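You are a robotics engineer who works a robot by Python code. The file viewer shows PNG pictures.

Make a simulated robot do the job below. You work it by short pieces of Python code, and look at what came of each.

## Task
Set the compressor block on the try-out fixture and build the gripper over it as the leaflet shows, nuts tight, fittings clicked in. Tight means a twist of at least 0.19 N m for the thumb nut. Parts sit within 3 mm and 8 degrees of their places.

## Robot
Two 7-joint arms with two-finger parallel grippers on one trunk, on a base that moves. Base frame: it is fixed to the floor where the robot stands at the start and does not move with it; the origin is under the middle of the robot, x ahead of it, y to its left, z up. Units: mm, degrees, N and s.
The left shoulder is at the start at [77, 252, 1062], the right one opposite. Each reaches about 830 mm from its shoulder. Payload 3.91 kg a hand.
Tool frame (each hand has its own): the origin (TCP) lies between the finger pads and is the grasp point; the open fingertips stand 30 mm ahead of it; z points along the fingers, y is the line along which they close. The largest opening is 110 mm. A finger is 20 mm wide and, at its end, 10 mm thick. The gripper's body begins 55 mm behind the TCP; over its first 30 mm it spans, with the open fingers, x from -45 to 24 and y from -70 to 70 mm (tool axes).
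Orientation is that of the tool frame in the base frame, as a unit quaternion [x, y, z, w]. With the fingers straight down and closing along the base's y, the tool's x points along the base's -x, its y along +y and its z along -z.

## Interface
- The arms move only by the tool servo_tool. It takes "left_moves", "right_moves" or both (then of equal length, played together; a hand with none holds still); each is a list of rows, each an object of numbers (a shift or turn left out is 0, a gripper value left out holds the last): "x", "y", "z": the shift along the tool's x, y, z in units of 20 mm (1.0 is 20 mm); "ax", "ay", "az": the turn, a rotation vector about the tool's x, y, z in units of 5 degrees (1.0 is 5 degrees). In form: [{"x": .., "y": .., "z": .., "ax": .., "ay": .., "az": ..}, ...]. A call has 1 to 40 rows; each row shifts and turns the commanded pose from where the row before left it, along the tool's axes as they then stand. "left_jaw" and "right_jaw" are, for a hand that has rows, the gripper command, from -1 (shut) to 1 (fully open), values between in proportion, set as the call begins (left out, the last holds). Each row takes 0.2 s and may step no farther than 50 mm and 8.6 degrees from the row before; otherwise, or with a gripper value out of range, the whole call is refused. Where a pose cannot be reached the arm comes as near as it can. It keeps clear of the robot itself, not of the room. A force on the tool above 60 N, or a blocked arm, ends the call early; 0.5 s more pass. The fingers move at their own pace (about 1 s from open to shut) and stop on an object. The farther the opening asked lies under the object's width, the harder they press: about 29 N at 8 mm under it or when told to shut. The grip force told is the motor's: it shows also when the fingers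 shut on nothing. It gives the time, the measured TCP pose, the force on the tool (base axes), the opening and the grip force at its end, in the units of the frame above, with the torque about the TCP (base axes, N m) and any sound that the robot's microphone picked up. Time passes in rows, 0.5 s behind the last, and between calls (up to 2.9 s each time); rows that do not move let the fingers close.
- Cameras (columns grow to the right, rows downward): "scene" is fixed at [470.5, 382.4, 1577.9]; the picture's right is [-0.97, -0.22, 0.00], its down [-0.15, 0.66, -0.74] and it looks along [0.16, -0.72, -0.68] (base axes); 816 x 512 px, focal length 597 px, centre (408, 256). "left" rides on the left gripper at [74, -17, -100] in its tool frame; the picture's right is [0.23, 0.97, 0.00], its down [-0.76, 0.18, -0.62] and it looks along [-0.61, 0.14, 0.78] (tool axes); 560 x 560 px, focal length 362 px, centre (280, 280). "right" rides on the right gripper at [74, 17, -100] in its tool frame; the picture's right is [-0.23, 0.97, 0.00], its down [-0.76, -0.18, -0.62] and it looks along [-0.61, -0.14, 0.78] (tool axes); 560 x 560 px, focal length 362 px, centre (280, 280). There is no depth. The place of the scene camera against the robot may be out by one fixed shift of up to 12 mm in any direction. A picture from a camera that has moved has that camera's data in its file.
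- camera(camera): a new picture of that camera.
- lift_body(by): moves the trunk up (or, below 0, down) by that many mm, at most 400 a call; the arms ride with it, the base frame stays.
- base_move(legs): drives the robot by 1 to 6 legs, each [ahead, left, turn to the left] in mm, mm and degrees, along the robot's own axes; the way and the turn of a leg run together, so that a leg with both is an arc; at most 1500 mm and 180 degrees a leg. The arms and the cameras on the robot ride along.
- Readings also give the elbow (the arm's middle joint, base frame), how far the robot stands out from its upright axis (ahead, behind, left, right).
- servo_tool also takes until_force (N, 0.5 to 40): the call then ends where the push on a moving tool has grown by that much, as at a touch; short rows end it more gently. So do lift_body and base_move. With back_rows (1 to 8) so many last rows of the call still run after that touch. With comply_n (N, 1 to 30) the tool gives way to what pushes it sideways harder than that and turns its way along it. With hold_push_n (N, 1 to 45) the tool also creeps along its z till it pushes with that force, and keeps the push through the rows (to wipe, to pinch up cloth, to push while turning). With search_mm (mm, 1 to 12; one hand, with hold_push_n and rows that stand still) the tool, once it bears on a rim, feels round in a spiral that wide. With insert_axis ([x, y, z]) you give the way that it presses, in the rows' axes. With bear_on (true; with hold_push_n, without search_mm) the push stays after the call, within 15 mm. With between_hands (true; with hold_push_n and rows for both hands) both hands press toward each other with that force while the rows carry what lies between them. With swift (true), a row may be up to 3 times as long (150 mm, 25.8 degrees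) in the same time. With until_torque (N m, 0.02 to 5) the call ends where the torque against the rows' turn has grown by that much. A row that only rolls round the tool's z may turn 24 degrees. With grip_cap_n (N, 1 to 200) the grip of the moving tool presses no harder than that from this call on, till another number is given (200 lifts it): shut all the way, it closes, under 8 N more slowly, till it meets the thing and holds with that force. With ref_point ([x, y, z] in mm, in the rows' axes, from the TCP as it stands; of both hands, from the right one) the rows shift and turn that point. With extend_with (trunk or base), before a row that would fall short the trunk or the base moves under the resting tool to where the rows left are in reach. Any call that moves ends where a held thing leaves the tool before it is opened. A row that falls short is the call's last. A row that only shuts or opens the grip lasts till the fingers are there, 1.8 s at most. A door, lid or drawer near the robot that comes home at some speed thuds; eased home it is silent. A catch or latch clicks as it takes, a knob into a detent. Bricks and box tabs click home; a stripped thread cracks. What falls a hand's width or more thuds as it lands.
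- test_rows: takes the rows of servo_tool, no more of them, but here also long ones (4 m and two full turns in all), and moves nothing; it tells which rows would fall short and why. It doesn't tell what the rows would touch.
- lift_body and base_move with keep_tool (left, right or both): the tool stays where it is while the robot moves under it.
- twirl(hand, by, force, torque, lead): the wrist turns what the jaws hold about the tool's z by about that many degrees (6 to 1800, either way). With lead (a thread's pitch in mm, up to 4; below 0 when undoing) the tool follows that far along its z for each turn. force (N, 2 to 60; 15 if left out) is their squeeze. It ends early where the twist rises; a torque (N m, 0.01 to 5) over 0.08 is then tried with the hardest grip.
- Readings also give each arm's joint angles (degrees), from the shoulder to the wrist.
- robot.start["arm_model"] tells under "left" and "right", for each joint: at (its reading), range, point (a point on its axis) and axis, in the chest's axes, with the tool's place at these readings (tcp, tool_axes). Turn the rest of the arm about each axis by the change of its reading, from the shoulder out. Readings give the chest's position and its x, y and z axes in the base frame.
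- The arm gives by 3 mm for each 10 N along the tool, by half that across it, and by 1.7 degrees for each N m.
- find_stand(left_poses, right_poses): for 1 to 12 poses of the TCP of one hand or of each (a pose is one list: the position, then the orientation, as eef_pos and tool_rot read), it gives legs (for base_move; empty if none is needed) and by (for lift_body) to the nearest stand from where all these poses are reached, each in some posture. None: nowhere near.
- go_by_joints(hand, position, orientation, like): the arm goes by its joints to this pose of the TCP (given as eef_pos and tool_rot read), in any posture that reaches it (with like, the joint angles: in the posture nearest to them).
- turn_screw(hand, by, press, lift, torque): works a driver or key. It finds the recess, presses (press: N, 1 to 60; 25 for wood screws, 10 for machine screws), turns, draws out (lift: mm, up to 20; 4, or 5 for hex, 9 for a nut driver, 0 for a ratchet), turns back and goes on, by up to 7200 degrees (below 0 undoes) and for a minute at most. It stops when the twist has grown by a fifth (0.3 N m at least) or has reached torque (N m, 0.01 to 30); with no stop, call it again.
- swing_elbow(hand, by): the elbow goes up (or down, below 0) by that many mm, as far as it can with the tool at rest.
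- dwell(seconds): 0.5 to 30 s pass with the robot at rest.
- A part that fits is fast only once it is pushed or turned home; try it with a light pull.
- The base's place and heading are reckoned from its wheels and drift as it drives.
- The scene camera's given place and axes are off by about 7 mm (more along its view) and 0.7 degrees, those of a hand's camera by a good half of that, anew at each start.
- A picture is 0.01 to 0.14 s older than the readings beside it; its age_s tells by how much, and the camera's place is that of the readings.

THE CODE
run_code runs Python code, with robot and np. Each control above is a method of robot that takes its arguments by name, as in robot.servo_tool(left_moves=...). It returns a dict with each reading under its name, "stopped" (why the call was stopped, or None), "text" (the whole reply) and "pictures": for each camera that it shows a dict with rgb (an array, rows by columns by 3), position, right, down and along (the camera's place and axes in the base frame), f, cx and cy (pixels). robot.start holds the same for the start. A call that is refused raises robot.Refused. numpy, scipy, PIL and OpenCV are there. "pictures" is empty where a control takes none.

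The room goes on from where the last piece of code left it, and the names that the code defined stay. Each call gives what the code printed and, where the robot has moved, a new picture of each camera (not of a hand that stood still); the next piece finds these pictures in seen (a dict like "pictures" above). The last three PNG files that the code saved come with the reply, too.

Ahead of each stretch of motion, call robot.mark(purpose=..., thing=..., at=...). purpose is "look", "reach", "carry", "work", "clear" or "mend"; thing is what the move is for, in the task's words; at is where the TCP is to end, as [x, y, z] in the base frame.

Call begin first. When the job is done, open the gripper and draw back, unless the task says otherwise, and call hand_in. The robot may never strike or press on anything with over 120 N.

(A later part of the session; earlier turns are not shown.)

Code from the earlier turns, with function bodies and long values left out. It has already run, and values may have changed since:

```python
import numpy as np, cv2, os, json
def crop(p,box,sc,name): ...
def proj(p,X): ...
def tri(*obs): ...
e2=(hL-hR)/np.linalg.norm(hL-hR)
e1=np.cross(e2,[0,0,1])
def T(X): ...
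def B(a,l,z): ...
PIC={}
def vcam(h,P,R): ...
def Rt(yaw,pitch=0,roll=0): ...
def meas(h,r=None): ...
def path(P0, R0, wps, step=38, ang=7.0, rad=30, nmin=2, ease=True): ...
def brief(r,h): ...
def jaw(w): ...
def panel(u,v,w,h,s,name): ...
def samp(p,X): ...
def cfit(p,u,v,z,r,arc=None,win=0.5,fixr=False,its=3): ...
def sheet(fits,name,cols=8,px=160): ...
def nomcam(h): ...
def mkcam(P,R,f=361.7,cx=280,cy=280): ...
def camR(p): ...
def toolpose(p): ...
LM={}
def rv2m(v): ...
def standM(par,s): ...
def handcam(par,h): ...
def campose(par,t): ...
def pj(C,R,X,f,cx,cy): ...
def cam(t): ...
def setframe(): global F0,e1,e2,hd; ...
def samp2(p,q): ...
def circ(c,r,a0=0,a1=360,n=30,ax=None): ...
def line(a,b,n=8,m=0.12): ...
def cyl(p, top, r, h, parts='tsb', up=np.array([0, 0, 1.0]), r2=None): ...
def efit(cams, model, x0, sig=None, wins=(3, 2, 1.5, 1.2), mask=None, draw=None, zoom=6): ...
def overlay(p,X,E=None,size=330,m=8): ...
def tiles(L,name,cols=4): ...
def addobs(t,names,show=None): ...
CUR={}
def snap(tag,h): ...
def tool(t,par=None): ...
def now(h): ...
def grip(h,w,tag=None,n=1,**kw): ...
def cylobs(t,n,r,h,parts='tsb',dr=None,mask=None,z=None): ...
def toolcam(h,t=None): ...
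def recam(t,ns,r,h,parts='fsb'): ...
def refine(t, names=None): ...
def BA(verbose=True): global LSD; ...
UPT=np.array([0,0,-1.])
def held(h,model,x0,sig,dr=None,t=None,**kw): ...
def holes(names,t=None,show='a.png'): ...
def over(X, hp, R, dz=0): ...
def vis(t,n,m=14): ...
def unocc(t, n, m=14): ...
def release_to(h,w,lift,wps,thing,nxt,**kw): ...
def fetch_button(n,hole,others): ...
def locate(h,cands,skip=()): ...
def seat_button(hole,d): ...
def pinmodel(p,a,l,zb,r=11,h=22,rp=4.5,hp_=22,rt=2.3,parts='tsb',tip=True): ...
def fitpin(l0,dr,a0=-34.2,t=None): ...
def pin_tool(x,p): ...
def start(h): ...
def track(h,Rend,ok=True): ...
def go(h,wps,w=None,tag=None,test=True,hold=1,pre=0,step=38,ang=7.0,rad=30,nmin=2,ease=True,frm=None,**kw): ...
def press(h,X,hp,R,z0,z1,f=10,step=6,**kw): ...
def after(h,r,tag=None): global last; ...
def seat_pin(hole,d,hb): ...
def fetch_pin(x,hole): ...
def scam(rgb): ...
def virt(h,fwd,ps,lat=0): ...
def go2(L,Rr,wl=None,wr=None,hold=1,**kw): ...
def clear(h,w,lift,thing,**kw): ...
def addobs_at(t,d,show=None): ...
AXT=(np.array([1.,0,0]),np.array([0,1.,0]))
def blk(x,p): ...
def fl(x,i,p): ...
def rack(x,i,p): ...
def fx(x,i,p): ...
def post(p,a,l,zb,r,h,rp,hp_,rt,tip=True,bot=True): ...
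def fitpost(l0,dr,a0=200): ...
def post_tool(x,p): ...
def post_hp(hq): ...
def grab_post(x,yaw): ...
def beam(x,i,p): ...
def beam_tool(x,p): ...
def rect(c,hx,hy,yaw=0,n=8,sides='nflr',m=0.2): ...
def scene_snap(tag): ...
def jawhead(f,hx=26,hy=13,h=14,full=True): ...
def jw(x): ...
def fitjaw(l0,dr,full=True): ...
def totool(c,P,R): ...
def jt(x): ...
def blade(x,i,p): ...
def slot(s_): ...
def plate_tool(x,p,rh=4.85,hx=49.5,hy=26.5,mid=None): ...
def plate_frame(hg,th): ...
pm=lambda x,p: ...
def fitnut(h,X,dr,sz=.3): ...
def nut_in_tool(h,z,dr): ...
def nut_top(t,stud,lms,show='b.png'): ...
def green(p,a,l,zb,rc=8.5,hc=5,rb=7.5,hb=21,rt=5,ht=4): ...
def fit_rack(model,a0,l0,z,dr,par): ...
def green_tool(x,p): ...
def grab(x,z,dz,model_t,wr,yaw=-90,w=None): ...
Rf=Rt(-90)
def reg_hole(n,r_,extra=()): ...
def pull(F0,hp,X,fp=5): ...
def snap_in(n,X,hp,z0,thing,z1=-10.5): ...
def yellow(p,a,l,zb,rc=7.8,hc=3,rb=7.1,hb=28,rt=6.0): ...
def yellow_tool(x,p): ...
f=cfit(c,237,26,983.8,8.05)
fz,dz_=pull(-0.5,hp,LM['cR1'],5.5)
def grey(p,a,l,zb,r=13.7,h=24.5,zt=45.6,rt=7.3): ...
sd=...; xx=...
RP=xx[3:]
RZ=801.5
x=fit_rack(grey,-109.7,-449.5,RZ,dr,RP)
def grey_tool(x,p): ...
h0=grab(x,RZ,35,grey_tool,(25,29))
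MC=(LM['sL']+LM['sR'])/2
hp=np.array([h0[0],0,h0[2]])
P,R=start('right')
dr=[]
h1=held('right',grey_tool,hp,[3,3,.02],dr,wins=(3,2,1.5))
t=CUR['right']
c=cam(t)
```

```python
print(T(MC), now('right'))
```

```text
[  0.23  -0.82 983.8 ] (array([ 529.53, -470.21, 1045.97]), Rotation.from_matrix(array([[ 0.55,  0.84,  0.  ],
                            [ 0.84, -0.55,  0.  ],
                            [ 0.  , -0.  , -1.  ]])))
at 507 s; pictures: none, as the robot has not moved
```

```python
LM['MC']=MC
c=cam(CUR['right'])
print('pred',proj(c,MC))
P,R=now('right');print(T(P))
try:
    reg_hole('MC',8.05)
except Exception as e: print('ERR',e)
print(T(now('right')[0]))
crop(PIC[CUR['right']],(200,100,360,300),5,'b.png')
```

```text
pred [276.53 193.08]
[   0.64    0.8  1045.97]
hole [-0.28  1.    0.  ]
refine n156_r [-0.21 -0.85  0.28 -0.01  0.    0.  ] res 0.0775 T [   0.94   -0.03 1046.25]
[   0.94   -0.03 1046.25]
at 507 s; pictures: a.png, b.png
```

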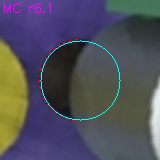

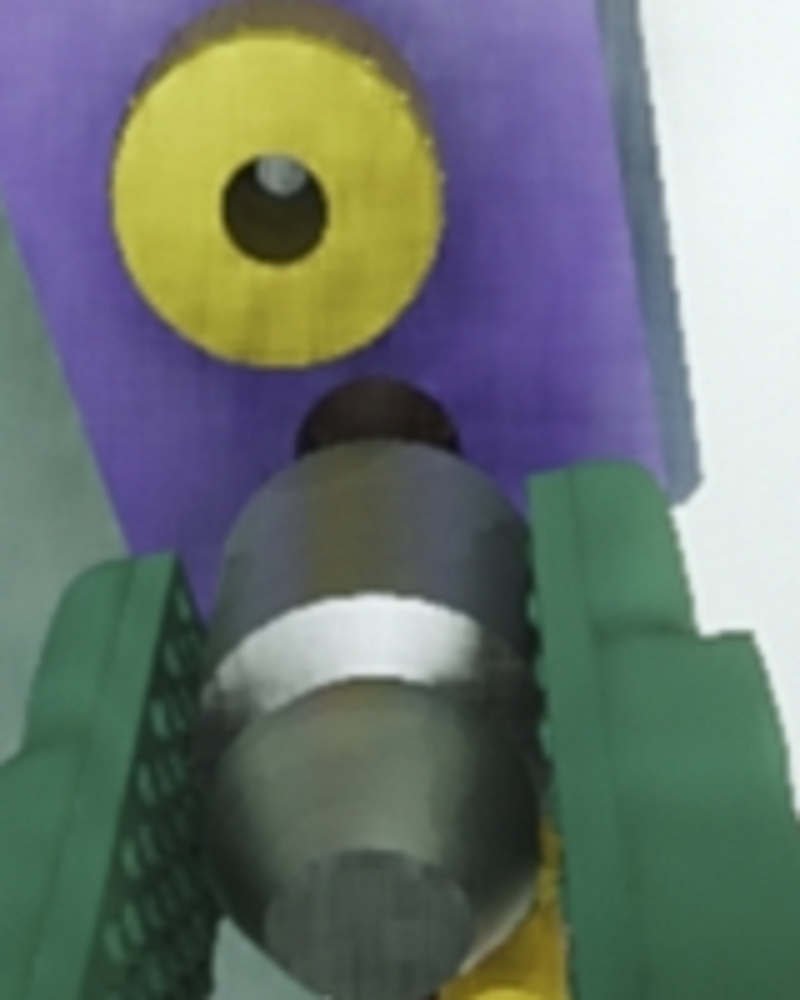

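```python
hp=np.array([-0.3,0.1,34.25])
robot.mark(purpose="work",thing="grey fitting",at=list(over(MC,hp,Rf,0)))
r=press('right',MC,hp,Rf,20,-10.5,f=32,step=3.5)
print(r['text'])
```

```text
n157_r t 510.4 T [   0.11   -0.46 1020.61] rot [-0.35  0.05 89.97] F [-0.98  1.87 -0.1 ] M [ 0.03  0.03 -0.03] w 27.2 g 29.6 q [110, 15, -88, 108, -89, 91, 3] ['heard: snap', "stopped in row 10 (right hand): the force on the tool changed by as much as was asked; the commanded pose now lies on the row's line, as far along as the tool got"]
   held point off target [0.1  0.21 2.56]
t: 510.4
left_eef_pos: [749.1, -210.3, 1076.1]
left_tool_rot: [0.291, 0.957, -0.002, -0.001]
left_contact_force: [0.2, 0.1, -0.1]
left_ft_torque: [-0.03, -0.02, 0.01]
left_width: 39.8
left_grip_force: 0.1
left_joint angles: [108.6, 65.9, -76.5, 113.9, -85.1, 101.4, -132.0]
left_elbow: [676.5, 84.2, 1201.6]
right_eef_pos: [528.6, -472.4, 1020.8]
right_tool_rot: [0.881, 0.473, 0.002, 0.001]
right_contact_force: [0.2, 2.1, -0.1]
right_ft_torque: [0.04, 0.01, -0.03]
right_width: 27.2
right_grip_force: 29.6
right_joint angles: [110.5, 15.4, -88.5, 108.1, -89.1, 91.1, 2.8]
right_elbow: [342.7, -721.1, 1203.7]
right joints allow a turn about the tool's z of: [170.0, -170.0]
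trunk travel left (down, up): [-456.0, 59.0]
robot x, y, heading: [205.7, -254.5, -33.2]
stands out: [481.0, 280.0, 616.0, 363.0]
chest position: [226.7, -270.6, 1204.7]
chest axes: [[0.7854, -0.5185, -0.3382], [0.5509, 0.8346, -0.0002], [0.2823, -0.1862, 0.9411]]
heard: snap
stopped in row 10 (right hand): the force on the tool changed by as much as was asked; the commanded pose now lies on the row's line, as far along as the tool got
at 510 s; pictures: scene, right
```

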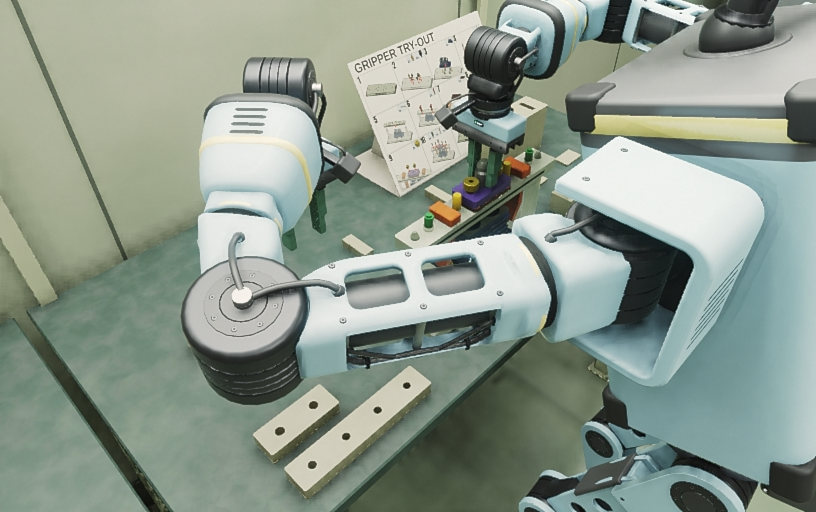

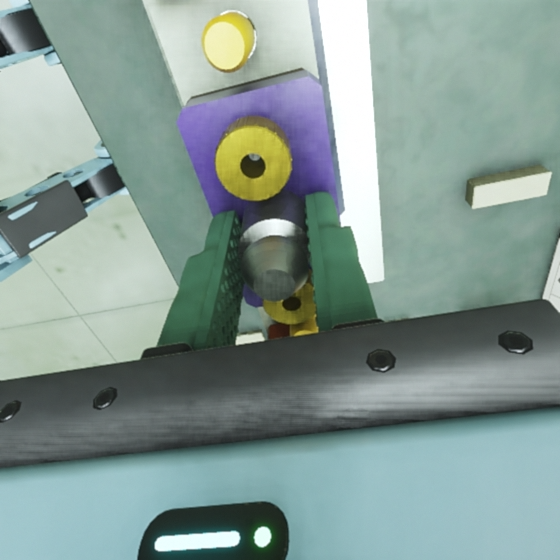

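```python
robot.mark(purpose="work",thing="grey fitting",at=list(now('right')[0]+[0,0,1]))
print(pull(r['right_contact_force'][2],hp,MC,5))
crop(PIC[CUR['right']],(200,110,360,310),5,'b.png')
```

```text
n158_r t 511.6 T [   0.12   -0.13 1021.08] rot [-0.17  0.27 89.92] F [-1.19  3.27 -6.05] M [ 0.18 -0.06 -0.01] w 27.2 g 28.7 q [110, 15, -88, 108, -89, 91, 3] []
after pull [-0.04  0.56  3.03]
(-6.05, np.float64(3.0261813057123845))
at 512 s; pictures: scene, b.png
```

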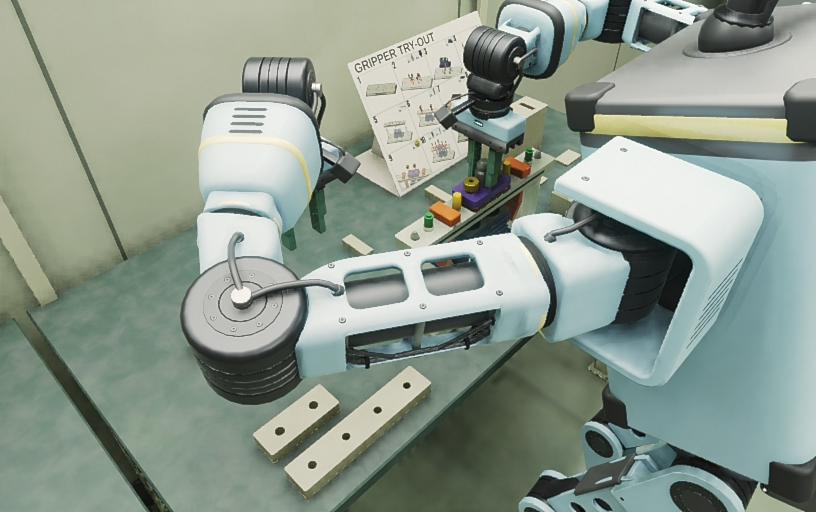

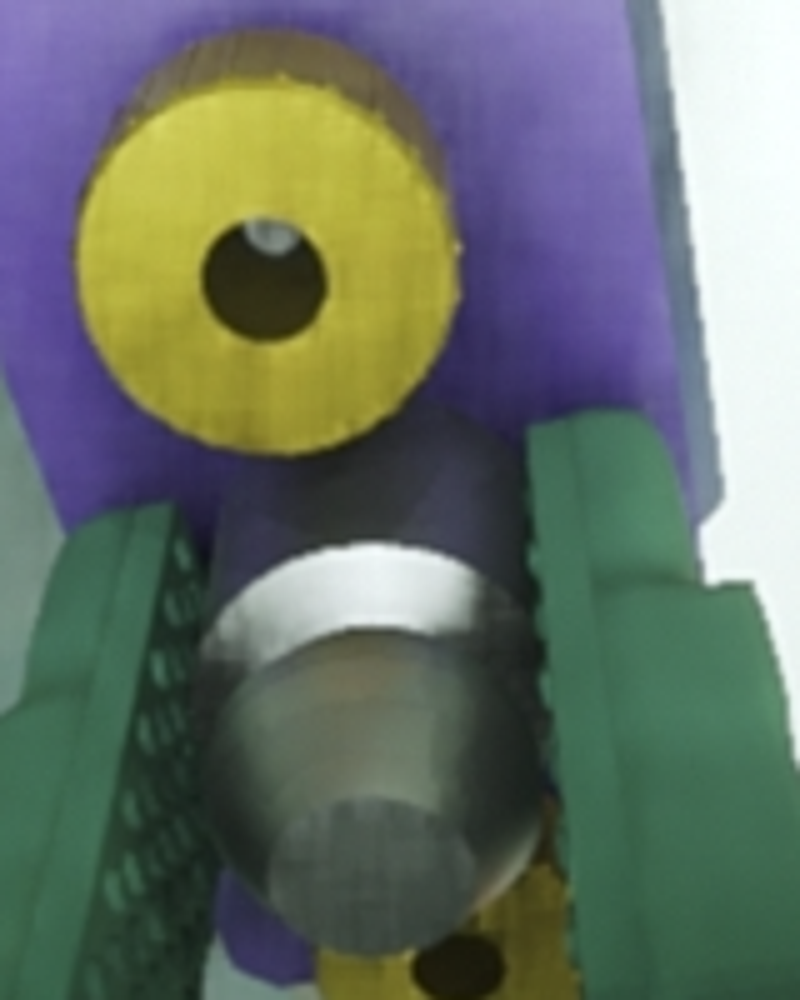

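```python
print(h0,h1)
p=robot.camera(camera='right')['pictures']['right']
import cv2
im=p['rgb'][170:290,225:325].astype(float)
im=np.clip((im/255)**0.5*255*1.3,0,255).astype(np.uint8)
from PIL import Image
Image.fromarray(cv2.resize(im,None,fx=8,fy=8,interpolation=cv2.INTER_CUBIC)).save('a.png')
s=robot.camera(camera='scene')['pictures']['scene']
Image.fromarray(cv2.resize(s['rgb'][140:230,440:530],None,fx=9,fy=9,interpolation=cv2.INTER_CUBIC)).save('b.png')
```

```text
[ 0.28  1.17 34.25] [-0.34  0.15 34.25]
at 512 s; pictures: a.png, b.png
```

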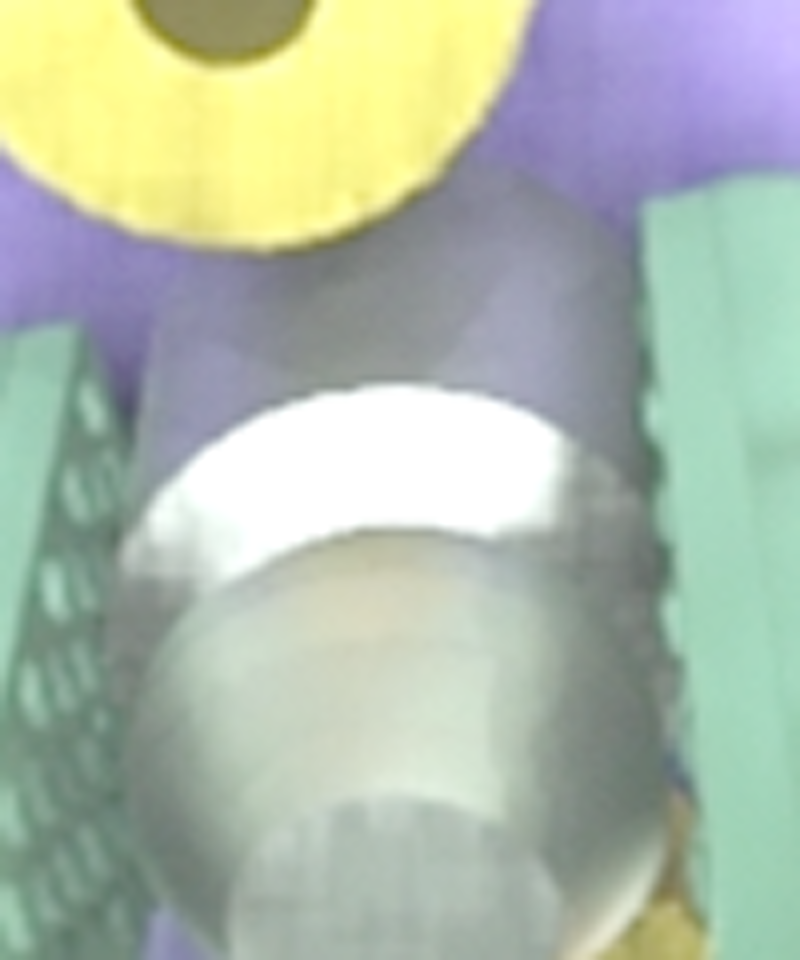

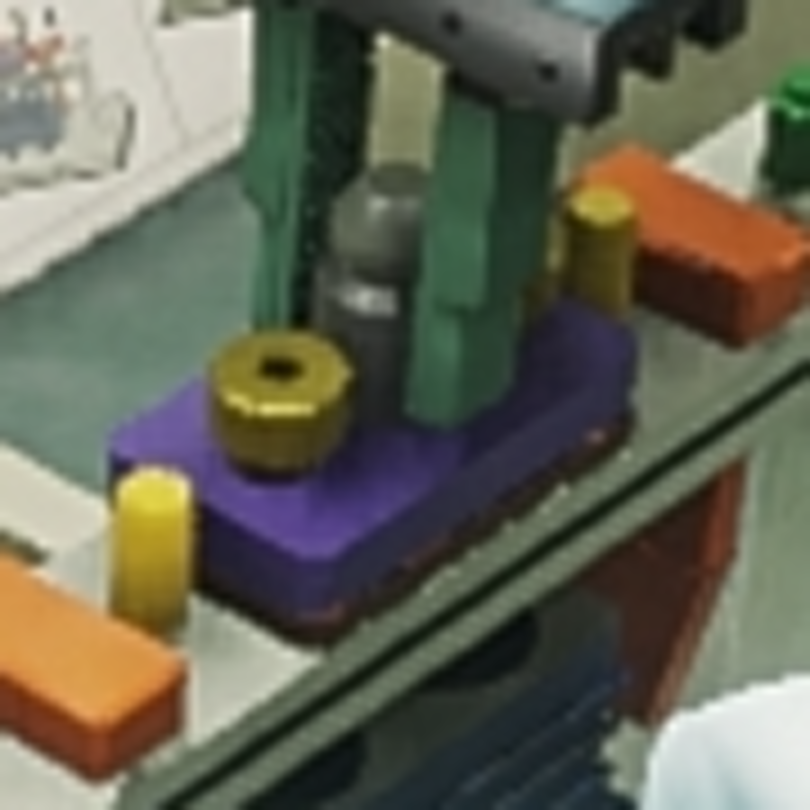

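```python
tprev=CUR['right'];print(tprev,RP)
r=clear('right',48,70,"grey fitting")
print(CUR['right'])
crop(PIC[CUR['right']],(190,60,370,260),5,'b.png')
```

```text
n158_r [13.79 25.22 45.37  6.99]
n159_r t 513.0 T [   0.28   -0.21 1020.86] rot [-0.27  0.18 89.93] F [-0.28  0.75 -1.5 ] M [-0.01  0.02  0.01] w 48.2 g 0.1 q [110, 15, -88, 108, -89, 91, 3] []
n160_r t 513.9 T [  -1.94   -0.08 1094.45] rot [ 0.28  0.13 89.95] F [ 0.36 -0.   -0.5 ] M [-0.03  0.01  0.01] w 48.2 g 0.1 q [116, 15, -82, 106, -81, 97, 2] []
   rows 2 err(bench) [-2.22  0.13  3.6 ] [ 0.26 -0.1  -0.05]
n160_r
at 514 s; pictures: scene, right, b.png
```

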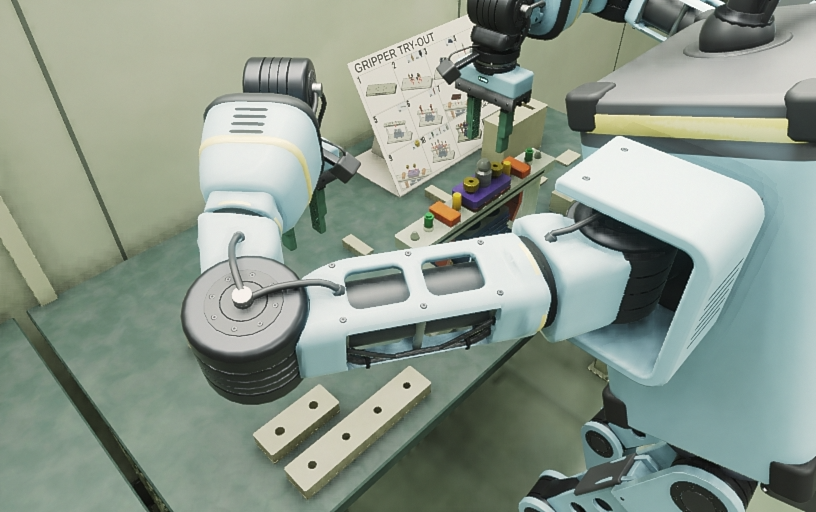

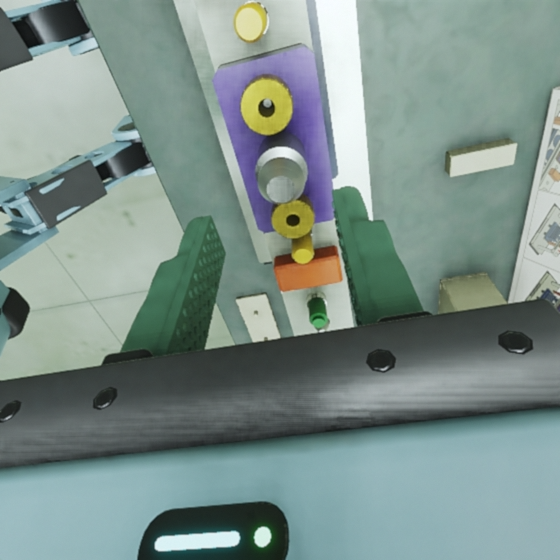

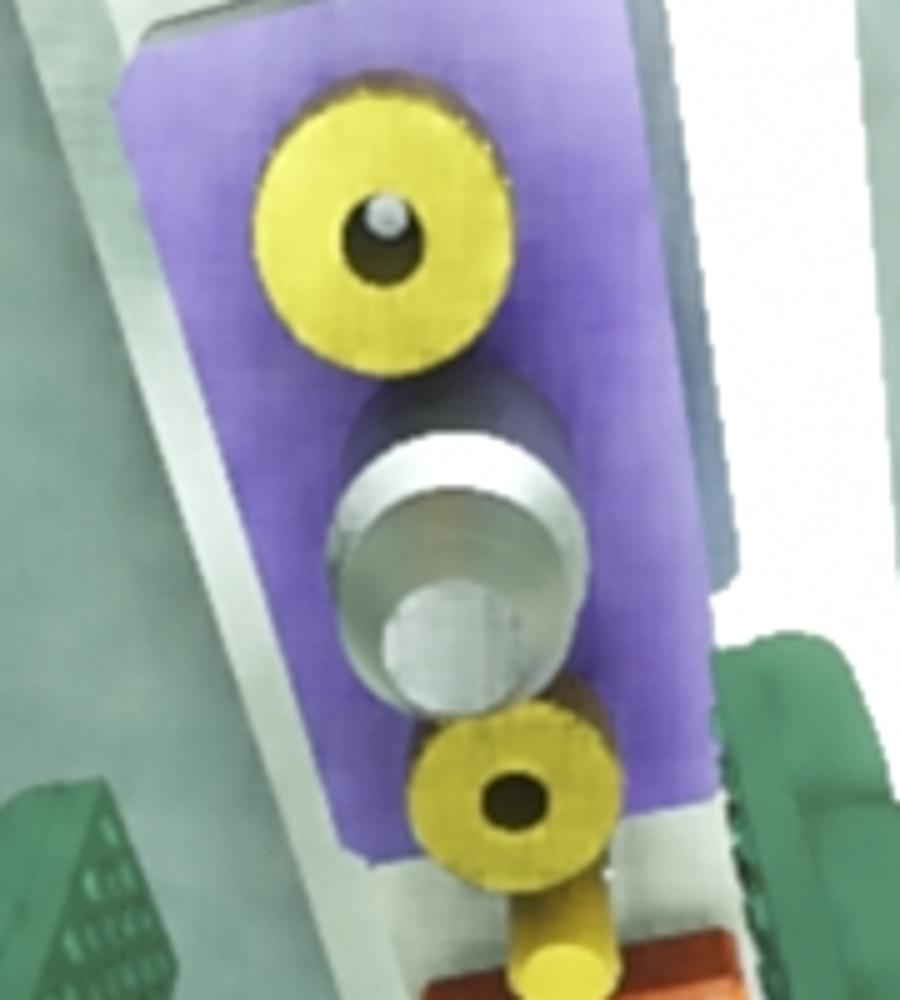

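```python
t=CUR['right'];c=cam(t)
fl=cfit(c,190+384/5,60+232/5,1004.75,14.5,win=0.15);fr=cfit(c,190+516/5,60+797/5,1004.75,14.5,win=0.15,arc=(100,440))
hl=cfit(c,190+384/5,60+240/5,1004.75,4.7,win=0.3);hr=cfit(c,190+516/5,60+801/5,1004.75,4.7,win=0.3)
for f in (fl,fr,hl,hr):print(T(f['c']),f['r'],f['rms'])
print(T(LM['sL']),T(LM['sR']))
mid=(hl['c']+hr['c'])/2
for z in (1027,1029.2,1031.5,1034):
    f=cfit(c,190+452/5,60+648/5,z,7,win=0.25);print('top',z,T(f['c'])-T(mid),f['r'],f['rms'])
for z in (981,983.8,986.3):
    f=cfit(c,*proj(c,np.r_[mid[:2],z]),z,13.79,win=0.15,arc=(15,80),fixr=True);print('foot',z,T(f['c'])-T(mid),f['r'],f['rms'])
# overlay
from PIL import ImageDraw
box=(245,115,320,215);S=10
im=PIC[t]['rgb'][box[1]:box[3],box[0]:box[2]].astype(float);im=np.clip((im/255)**0.6*255,0,255).astype(np.uint8)
I=Image.fromarray(cv2.resize(im,None,fx=S,fy=S,interpolation=cv2.INTER_CUBIC));d=ImageDraw.Draw(I)
th=np.linspace(0,2*np.pi,50)
for z,r_,col in ((983.8,13.79,'red'),(986.3,13.79,'cyan'),(983.8+45.37,6.99,'red'),(986.3+45.37,6.99,'cyan')):
    for a in th:
        u,v=proj(c,np.r_[mid[:2],z]+r_*(np.cos(a)*e1+np.sin(a)*e2));x=(u-box[0]+.5)*S;y=(v-box[1]+.5)*S;d.ellipse([x-1.5,y-1.5,x+1.5,y+1.5],fill=col)
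I.save('a.png')
s=robot.camera(camera='scene')['pictures']['scene']
Image.fromarray(cv2.resize(s['rgb'][140:230,440:530],None,fx=9,fy=9,interpolation=cv2.INTER_CUBIC)).save('b.png')
```

```text
[  -0.45   30.49 1004.75] 12.760126250955368 0.07814743896467151
[  -0.46  -33.66 1004.75] 12.905400070930224 0.23057122833726054
[  -0.55   30.45 1004.75] 4.140195257739923 0.06438713003913271
[  -0.55  -33.87 1004.75] 4.082595093457783 0.05800858513928466
[  0.29  31.12 993.67] [  0.17 -32.76 993.67]
top 1027 [-0.16 -1.33 22.25] 7.207822030063861 0.10684541293211057
top 1029.2 [ 0.09 -0.34 24.45] 7.114513614640631 0.10689260608328889
top 1031.5 [ 0.35  0.69 26.75] 7.0170261444244355 0.1069144549003959
top 1034 [ 0.63  1.81 29.25] 6.910904211282759 0.10798666857364919
foot 981 [  0.11  -0.08 -23.75] 13.79 0.20358026095334428
foot 983.8 [  0.26   0.7  -20.95] 13.79 0.1785167091224717
foot 986.3 [  0.38   1.42 -18.45] 13.79 0.15579758772980398
at 514 s; pictures: a.png, b.png
```

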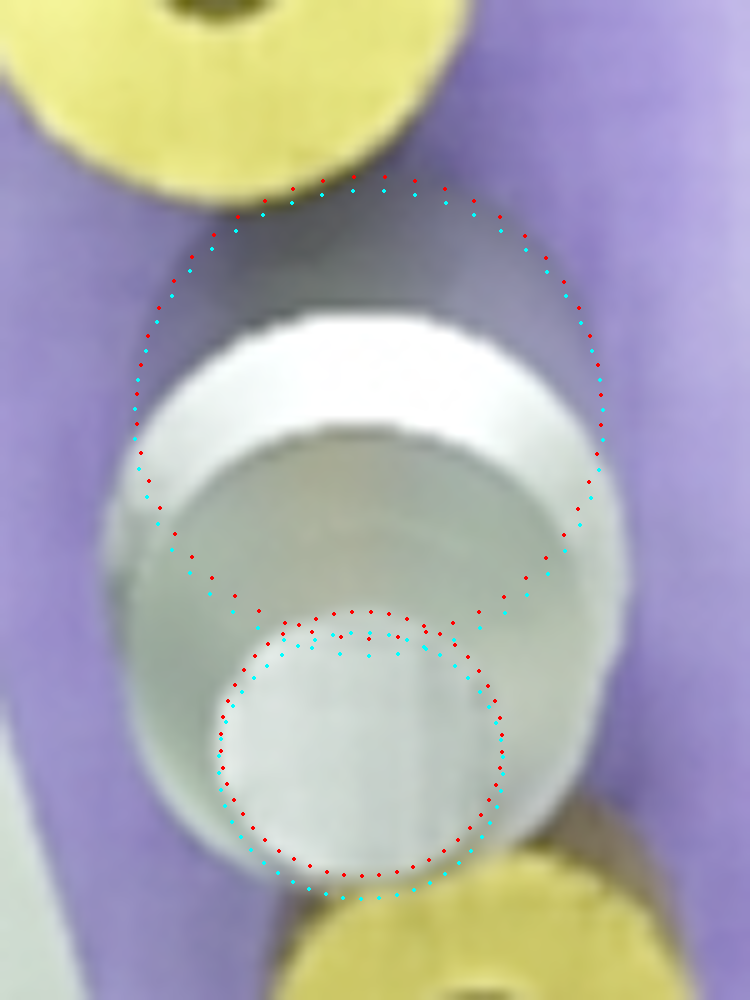

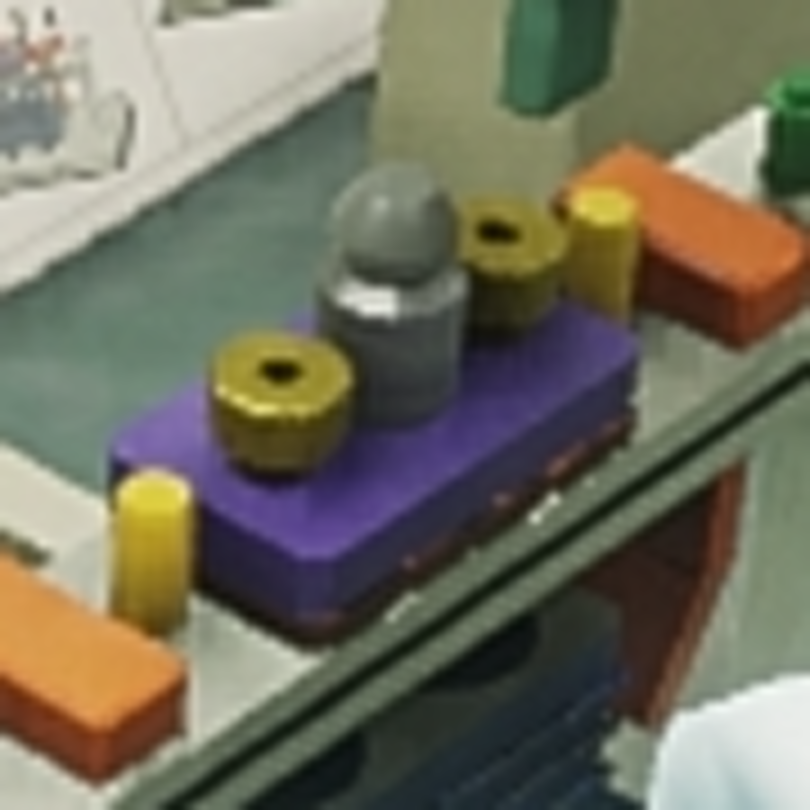

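```python
tgt=B(-20,-280,1115)
robot.mark(purpose="clear",thing="grey fitting",at=list(tgt))
r=go('right',[(tgt,Rf)],w=90,hold=0)
s=robot.camera(camera='scene')['pictures']['scene']
Image.fromarray(cv2.resize(s['rgb'][110:290,370:590],None,fx=5,fy=5,interpolation=cv2.INTER_CUBIC)).save('b.png')
Image.fromarray(cv2.resize(s['rgb'][5:205,335:505],None,fx=5,fy=5,interpolation=cv2.INTER_CUBIC)).save('a.png')
```

```text
n161_r t 516.3 T [ -18.7  -281.72 1113.39] rot [ 0.24  0.11 89.89] F [ 0.16 -0.25 -0.3 ] M [-0.01 -0.01  0.  ] w 90.0 g 0.1 q [114, 64, -76, 126, -77, 104, -26] []
   rows 10 err(bench) [ 1.3  -1.72 -1.61] [ 0.22 -0.08 -0.11]
at 516 s; pictures: scene, right, b.png, a.png
```

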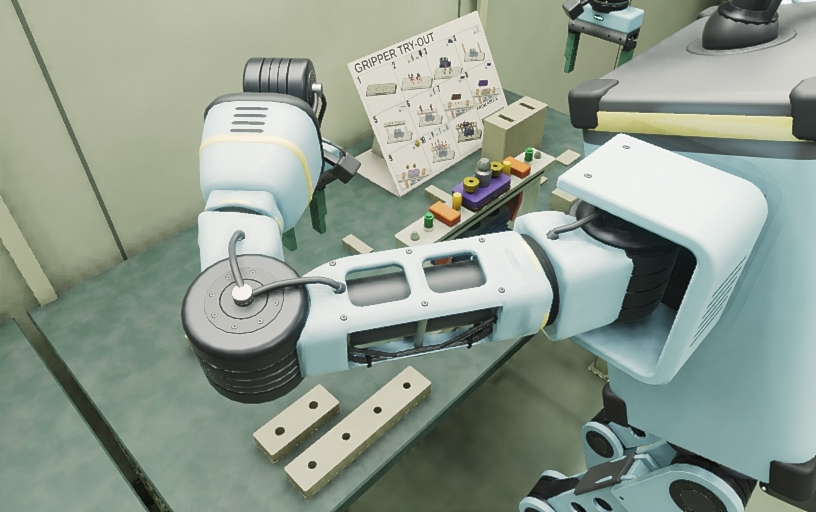

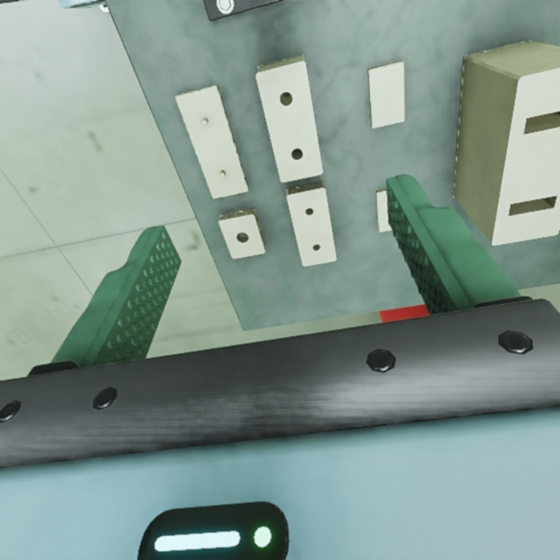

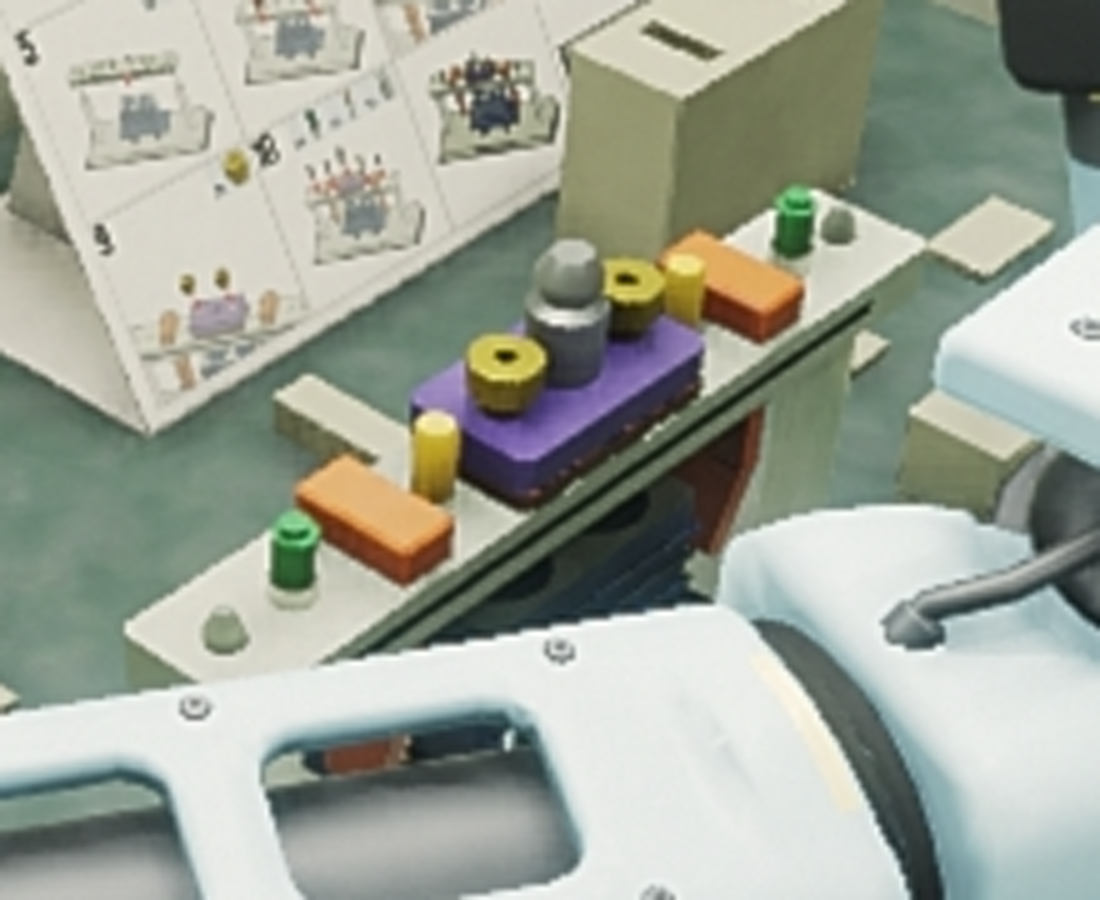

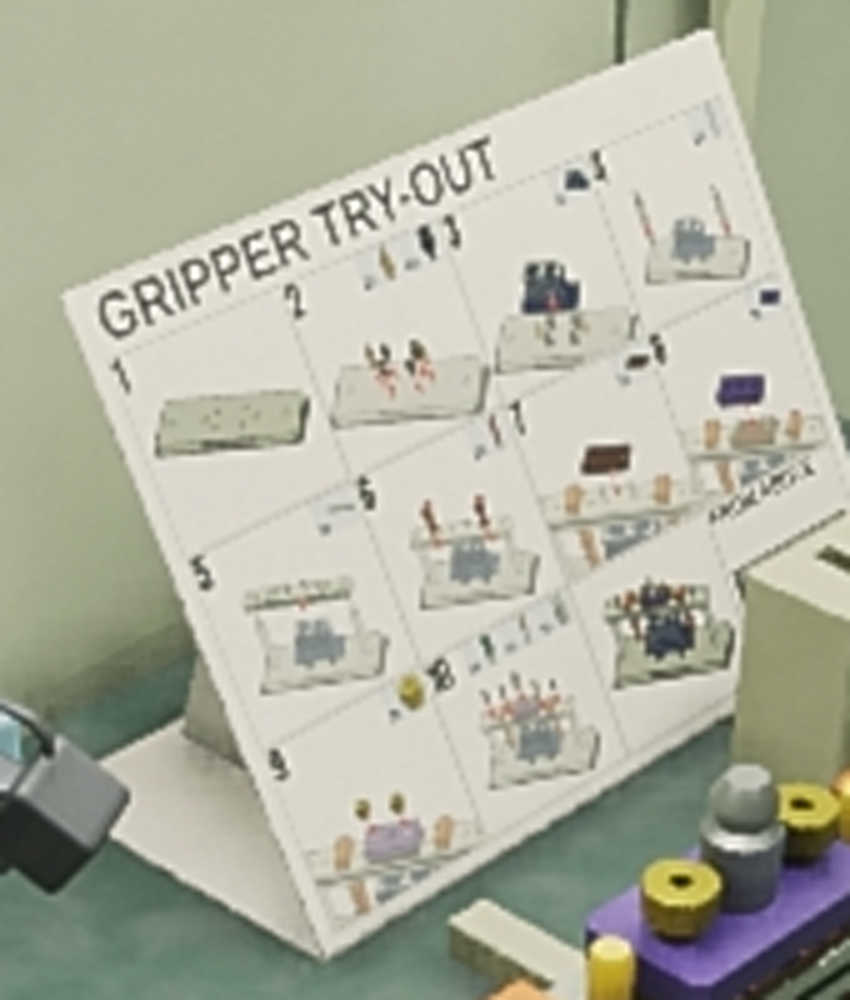

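Request:
hand_in()

```text
Handed in.
```

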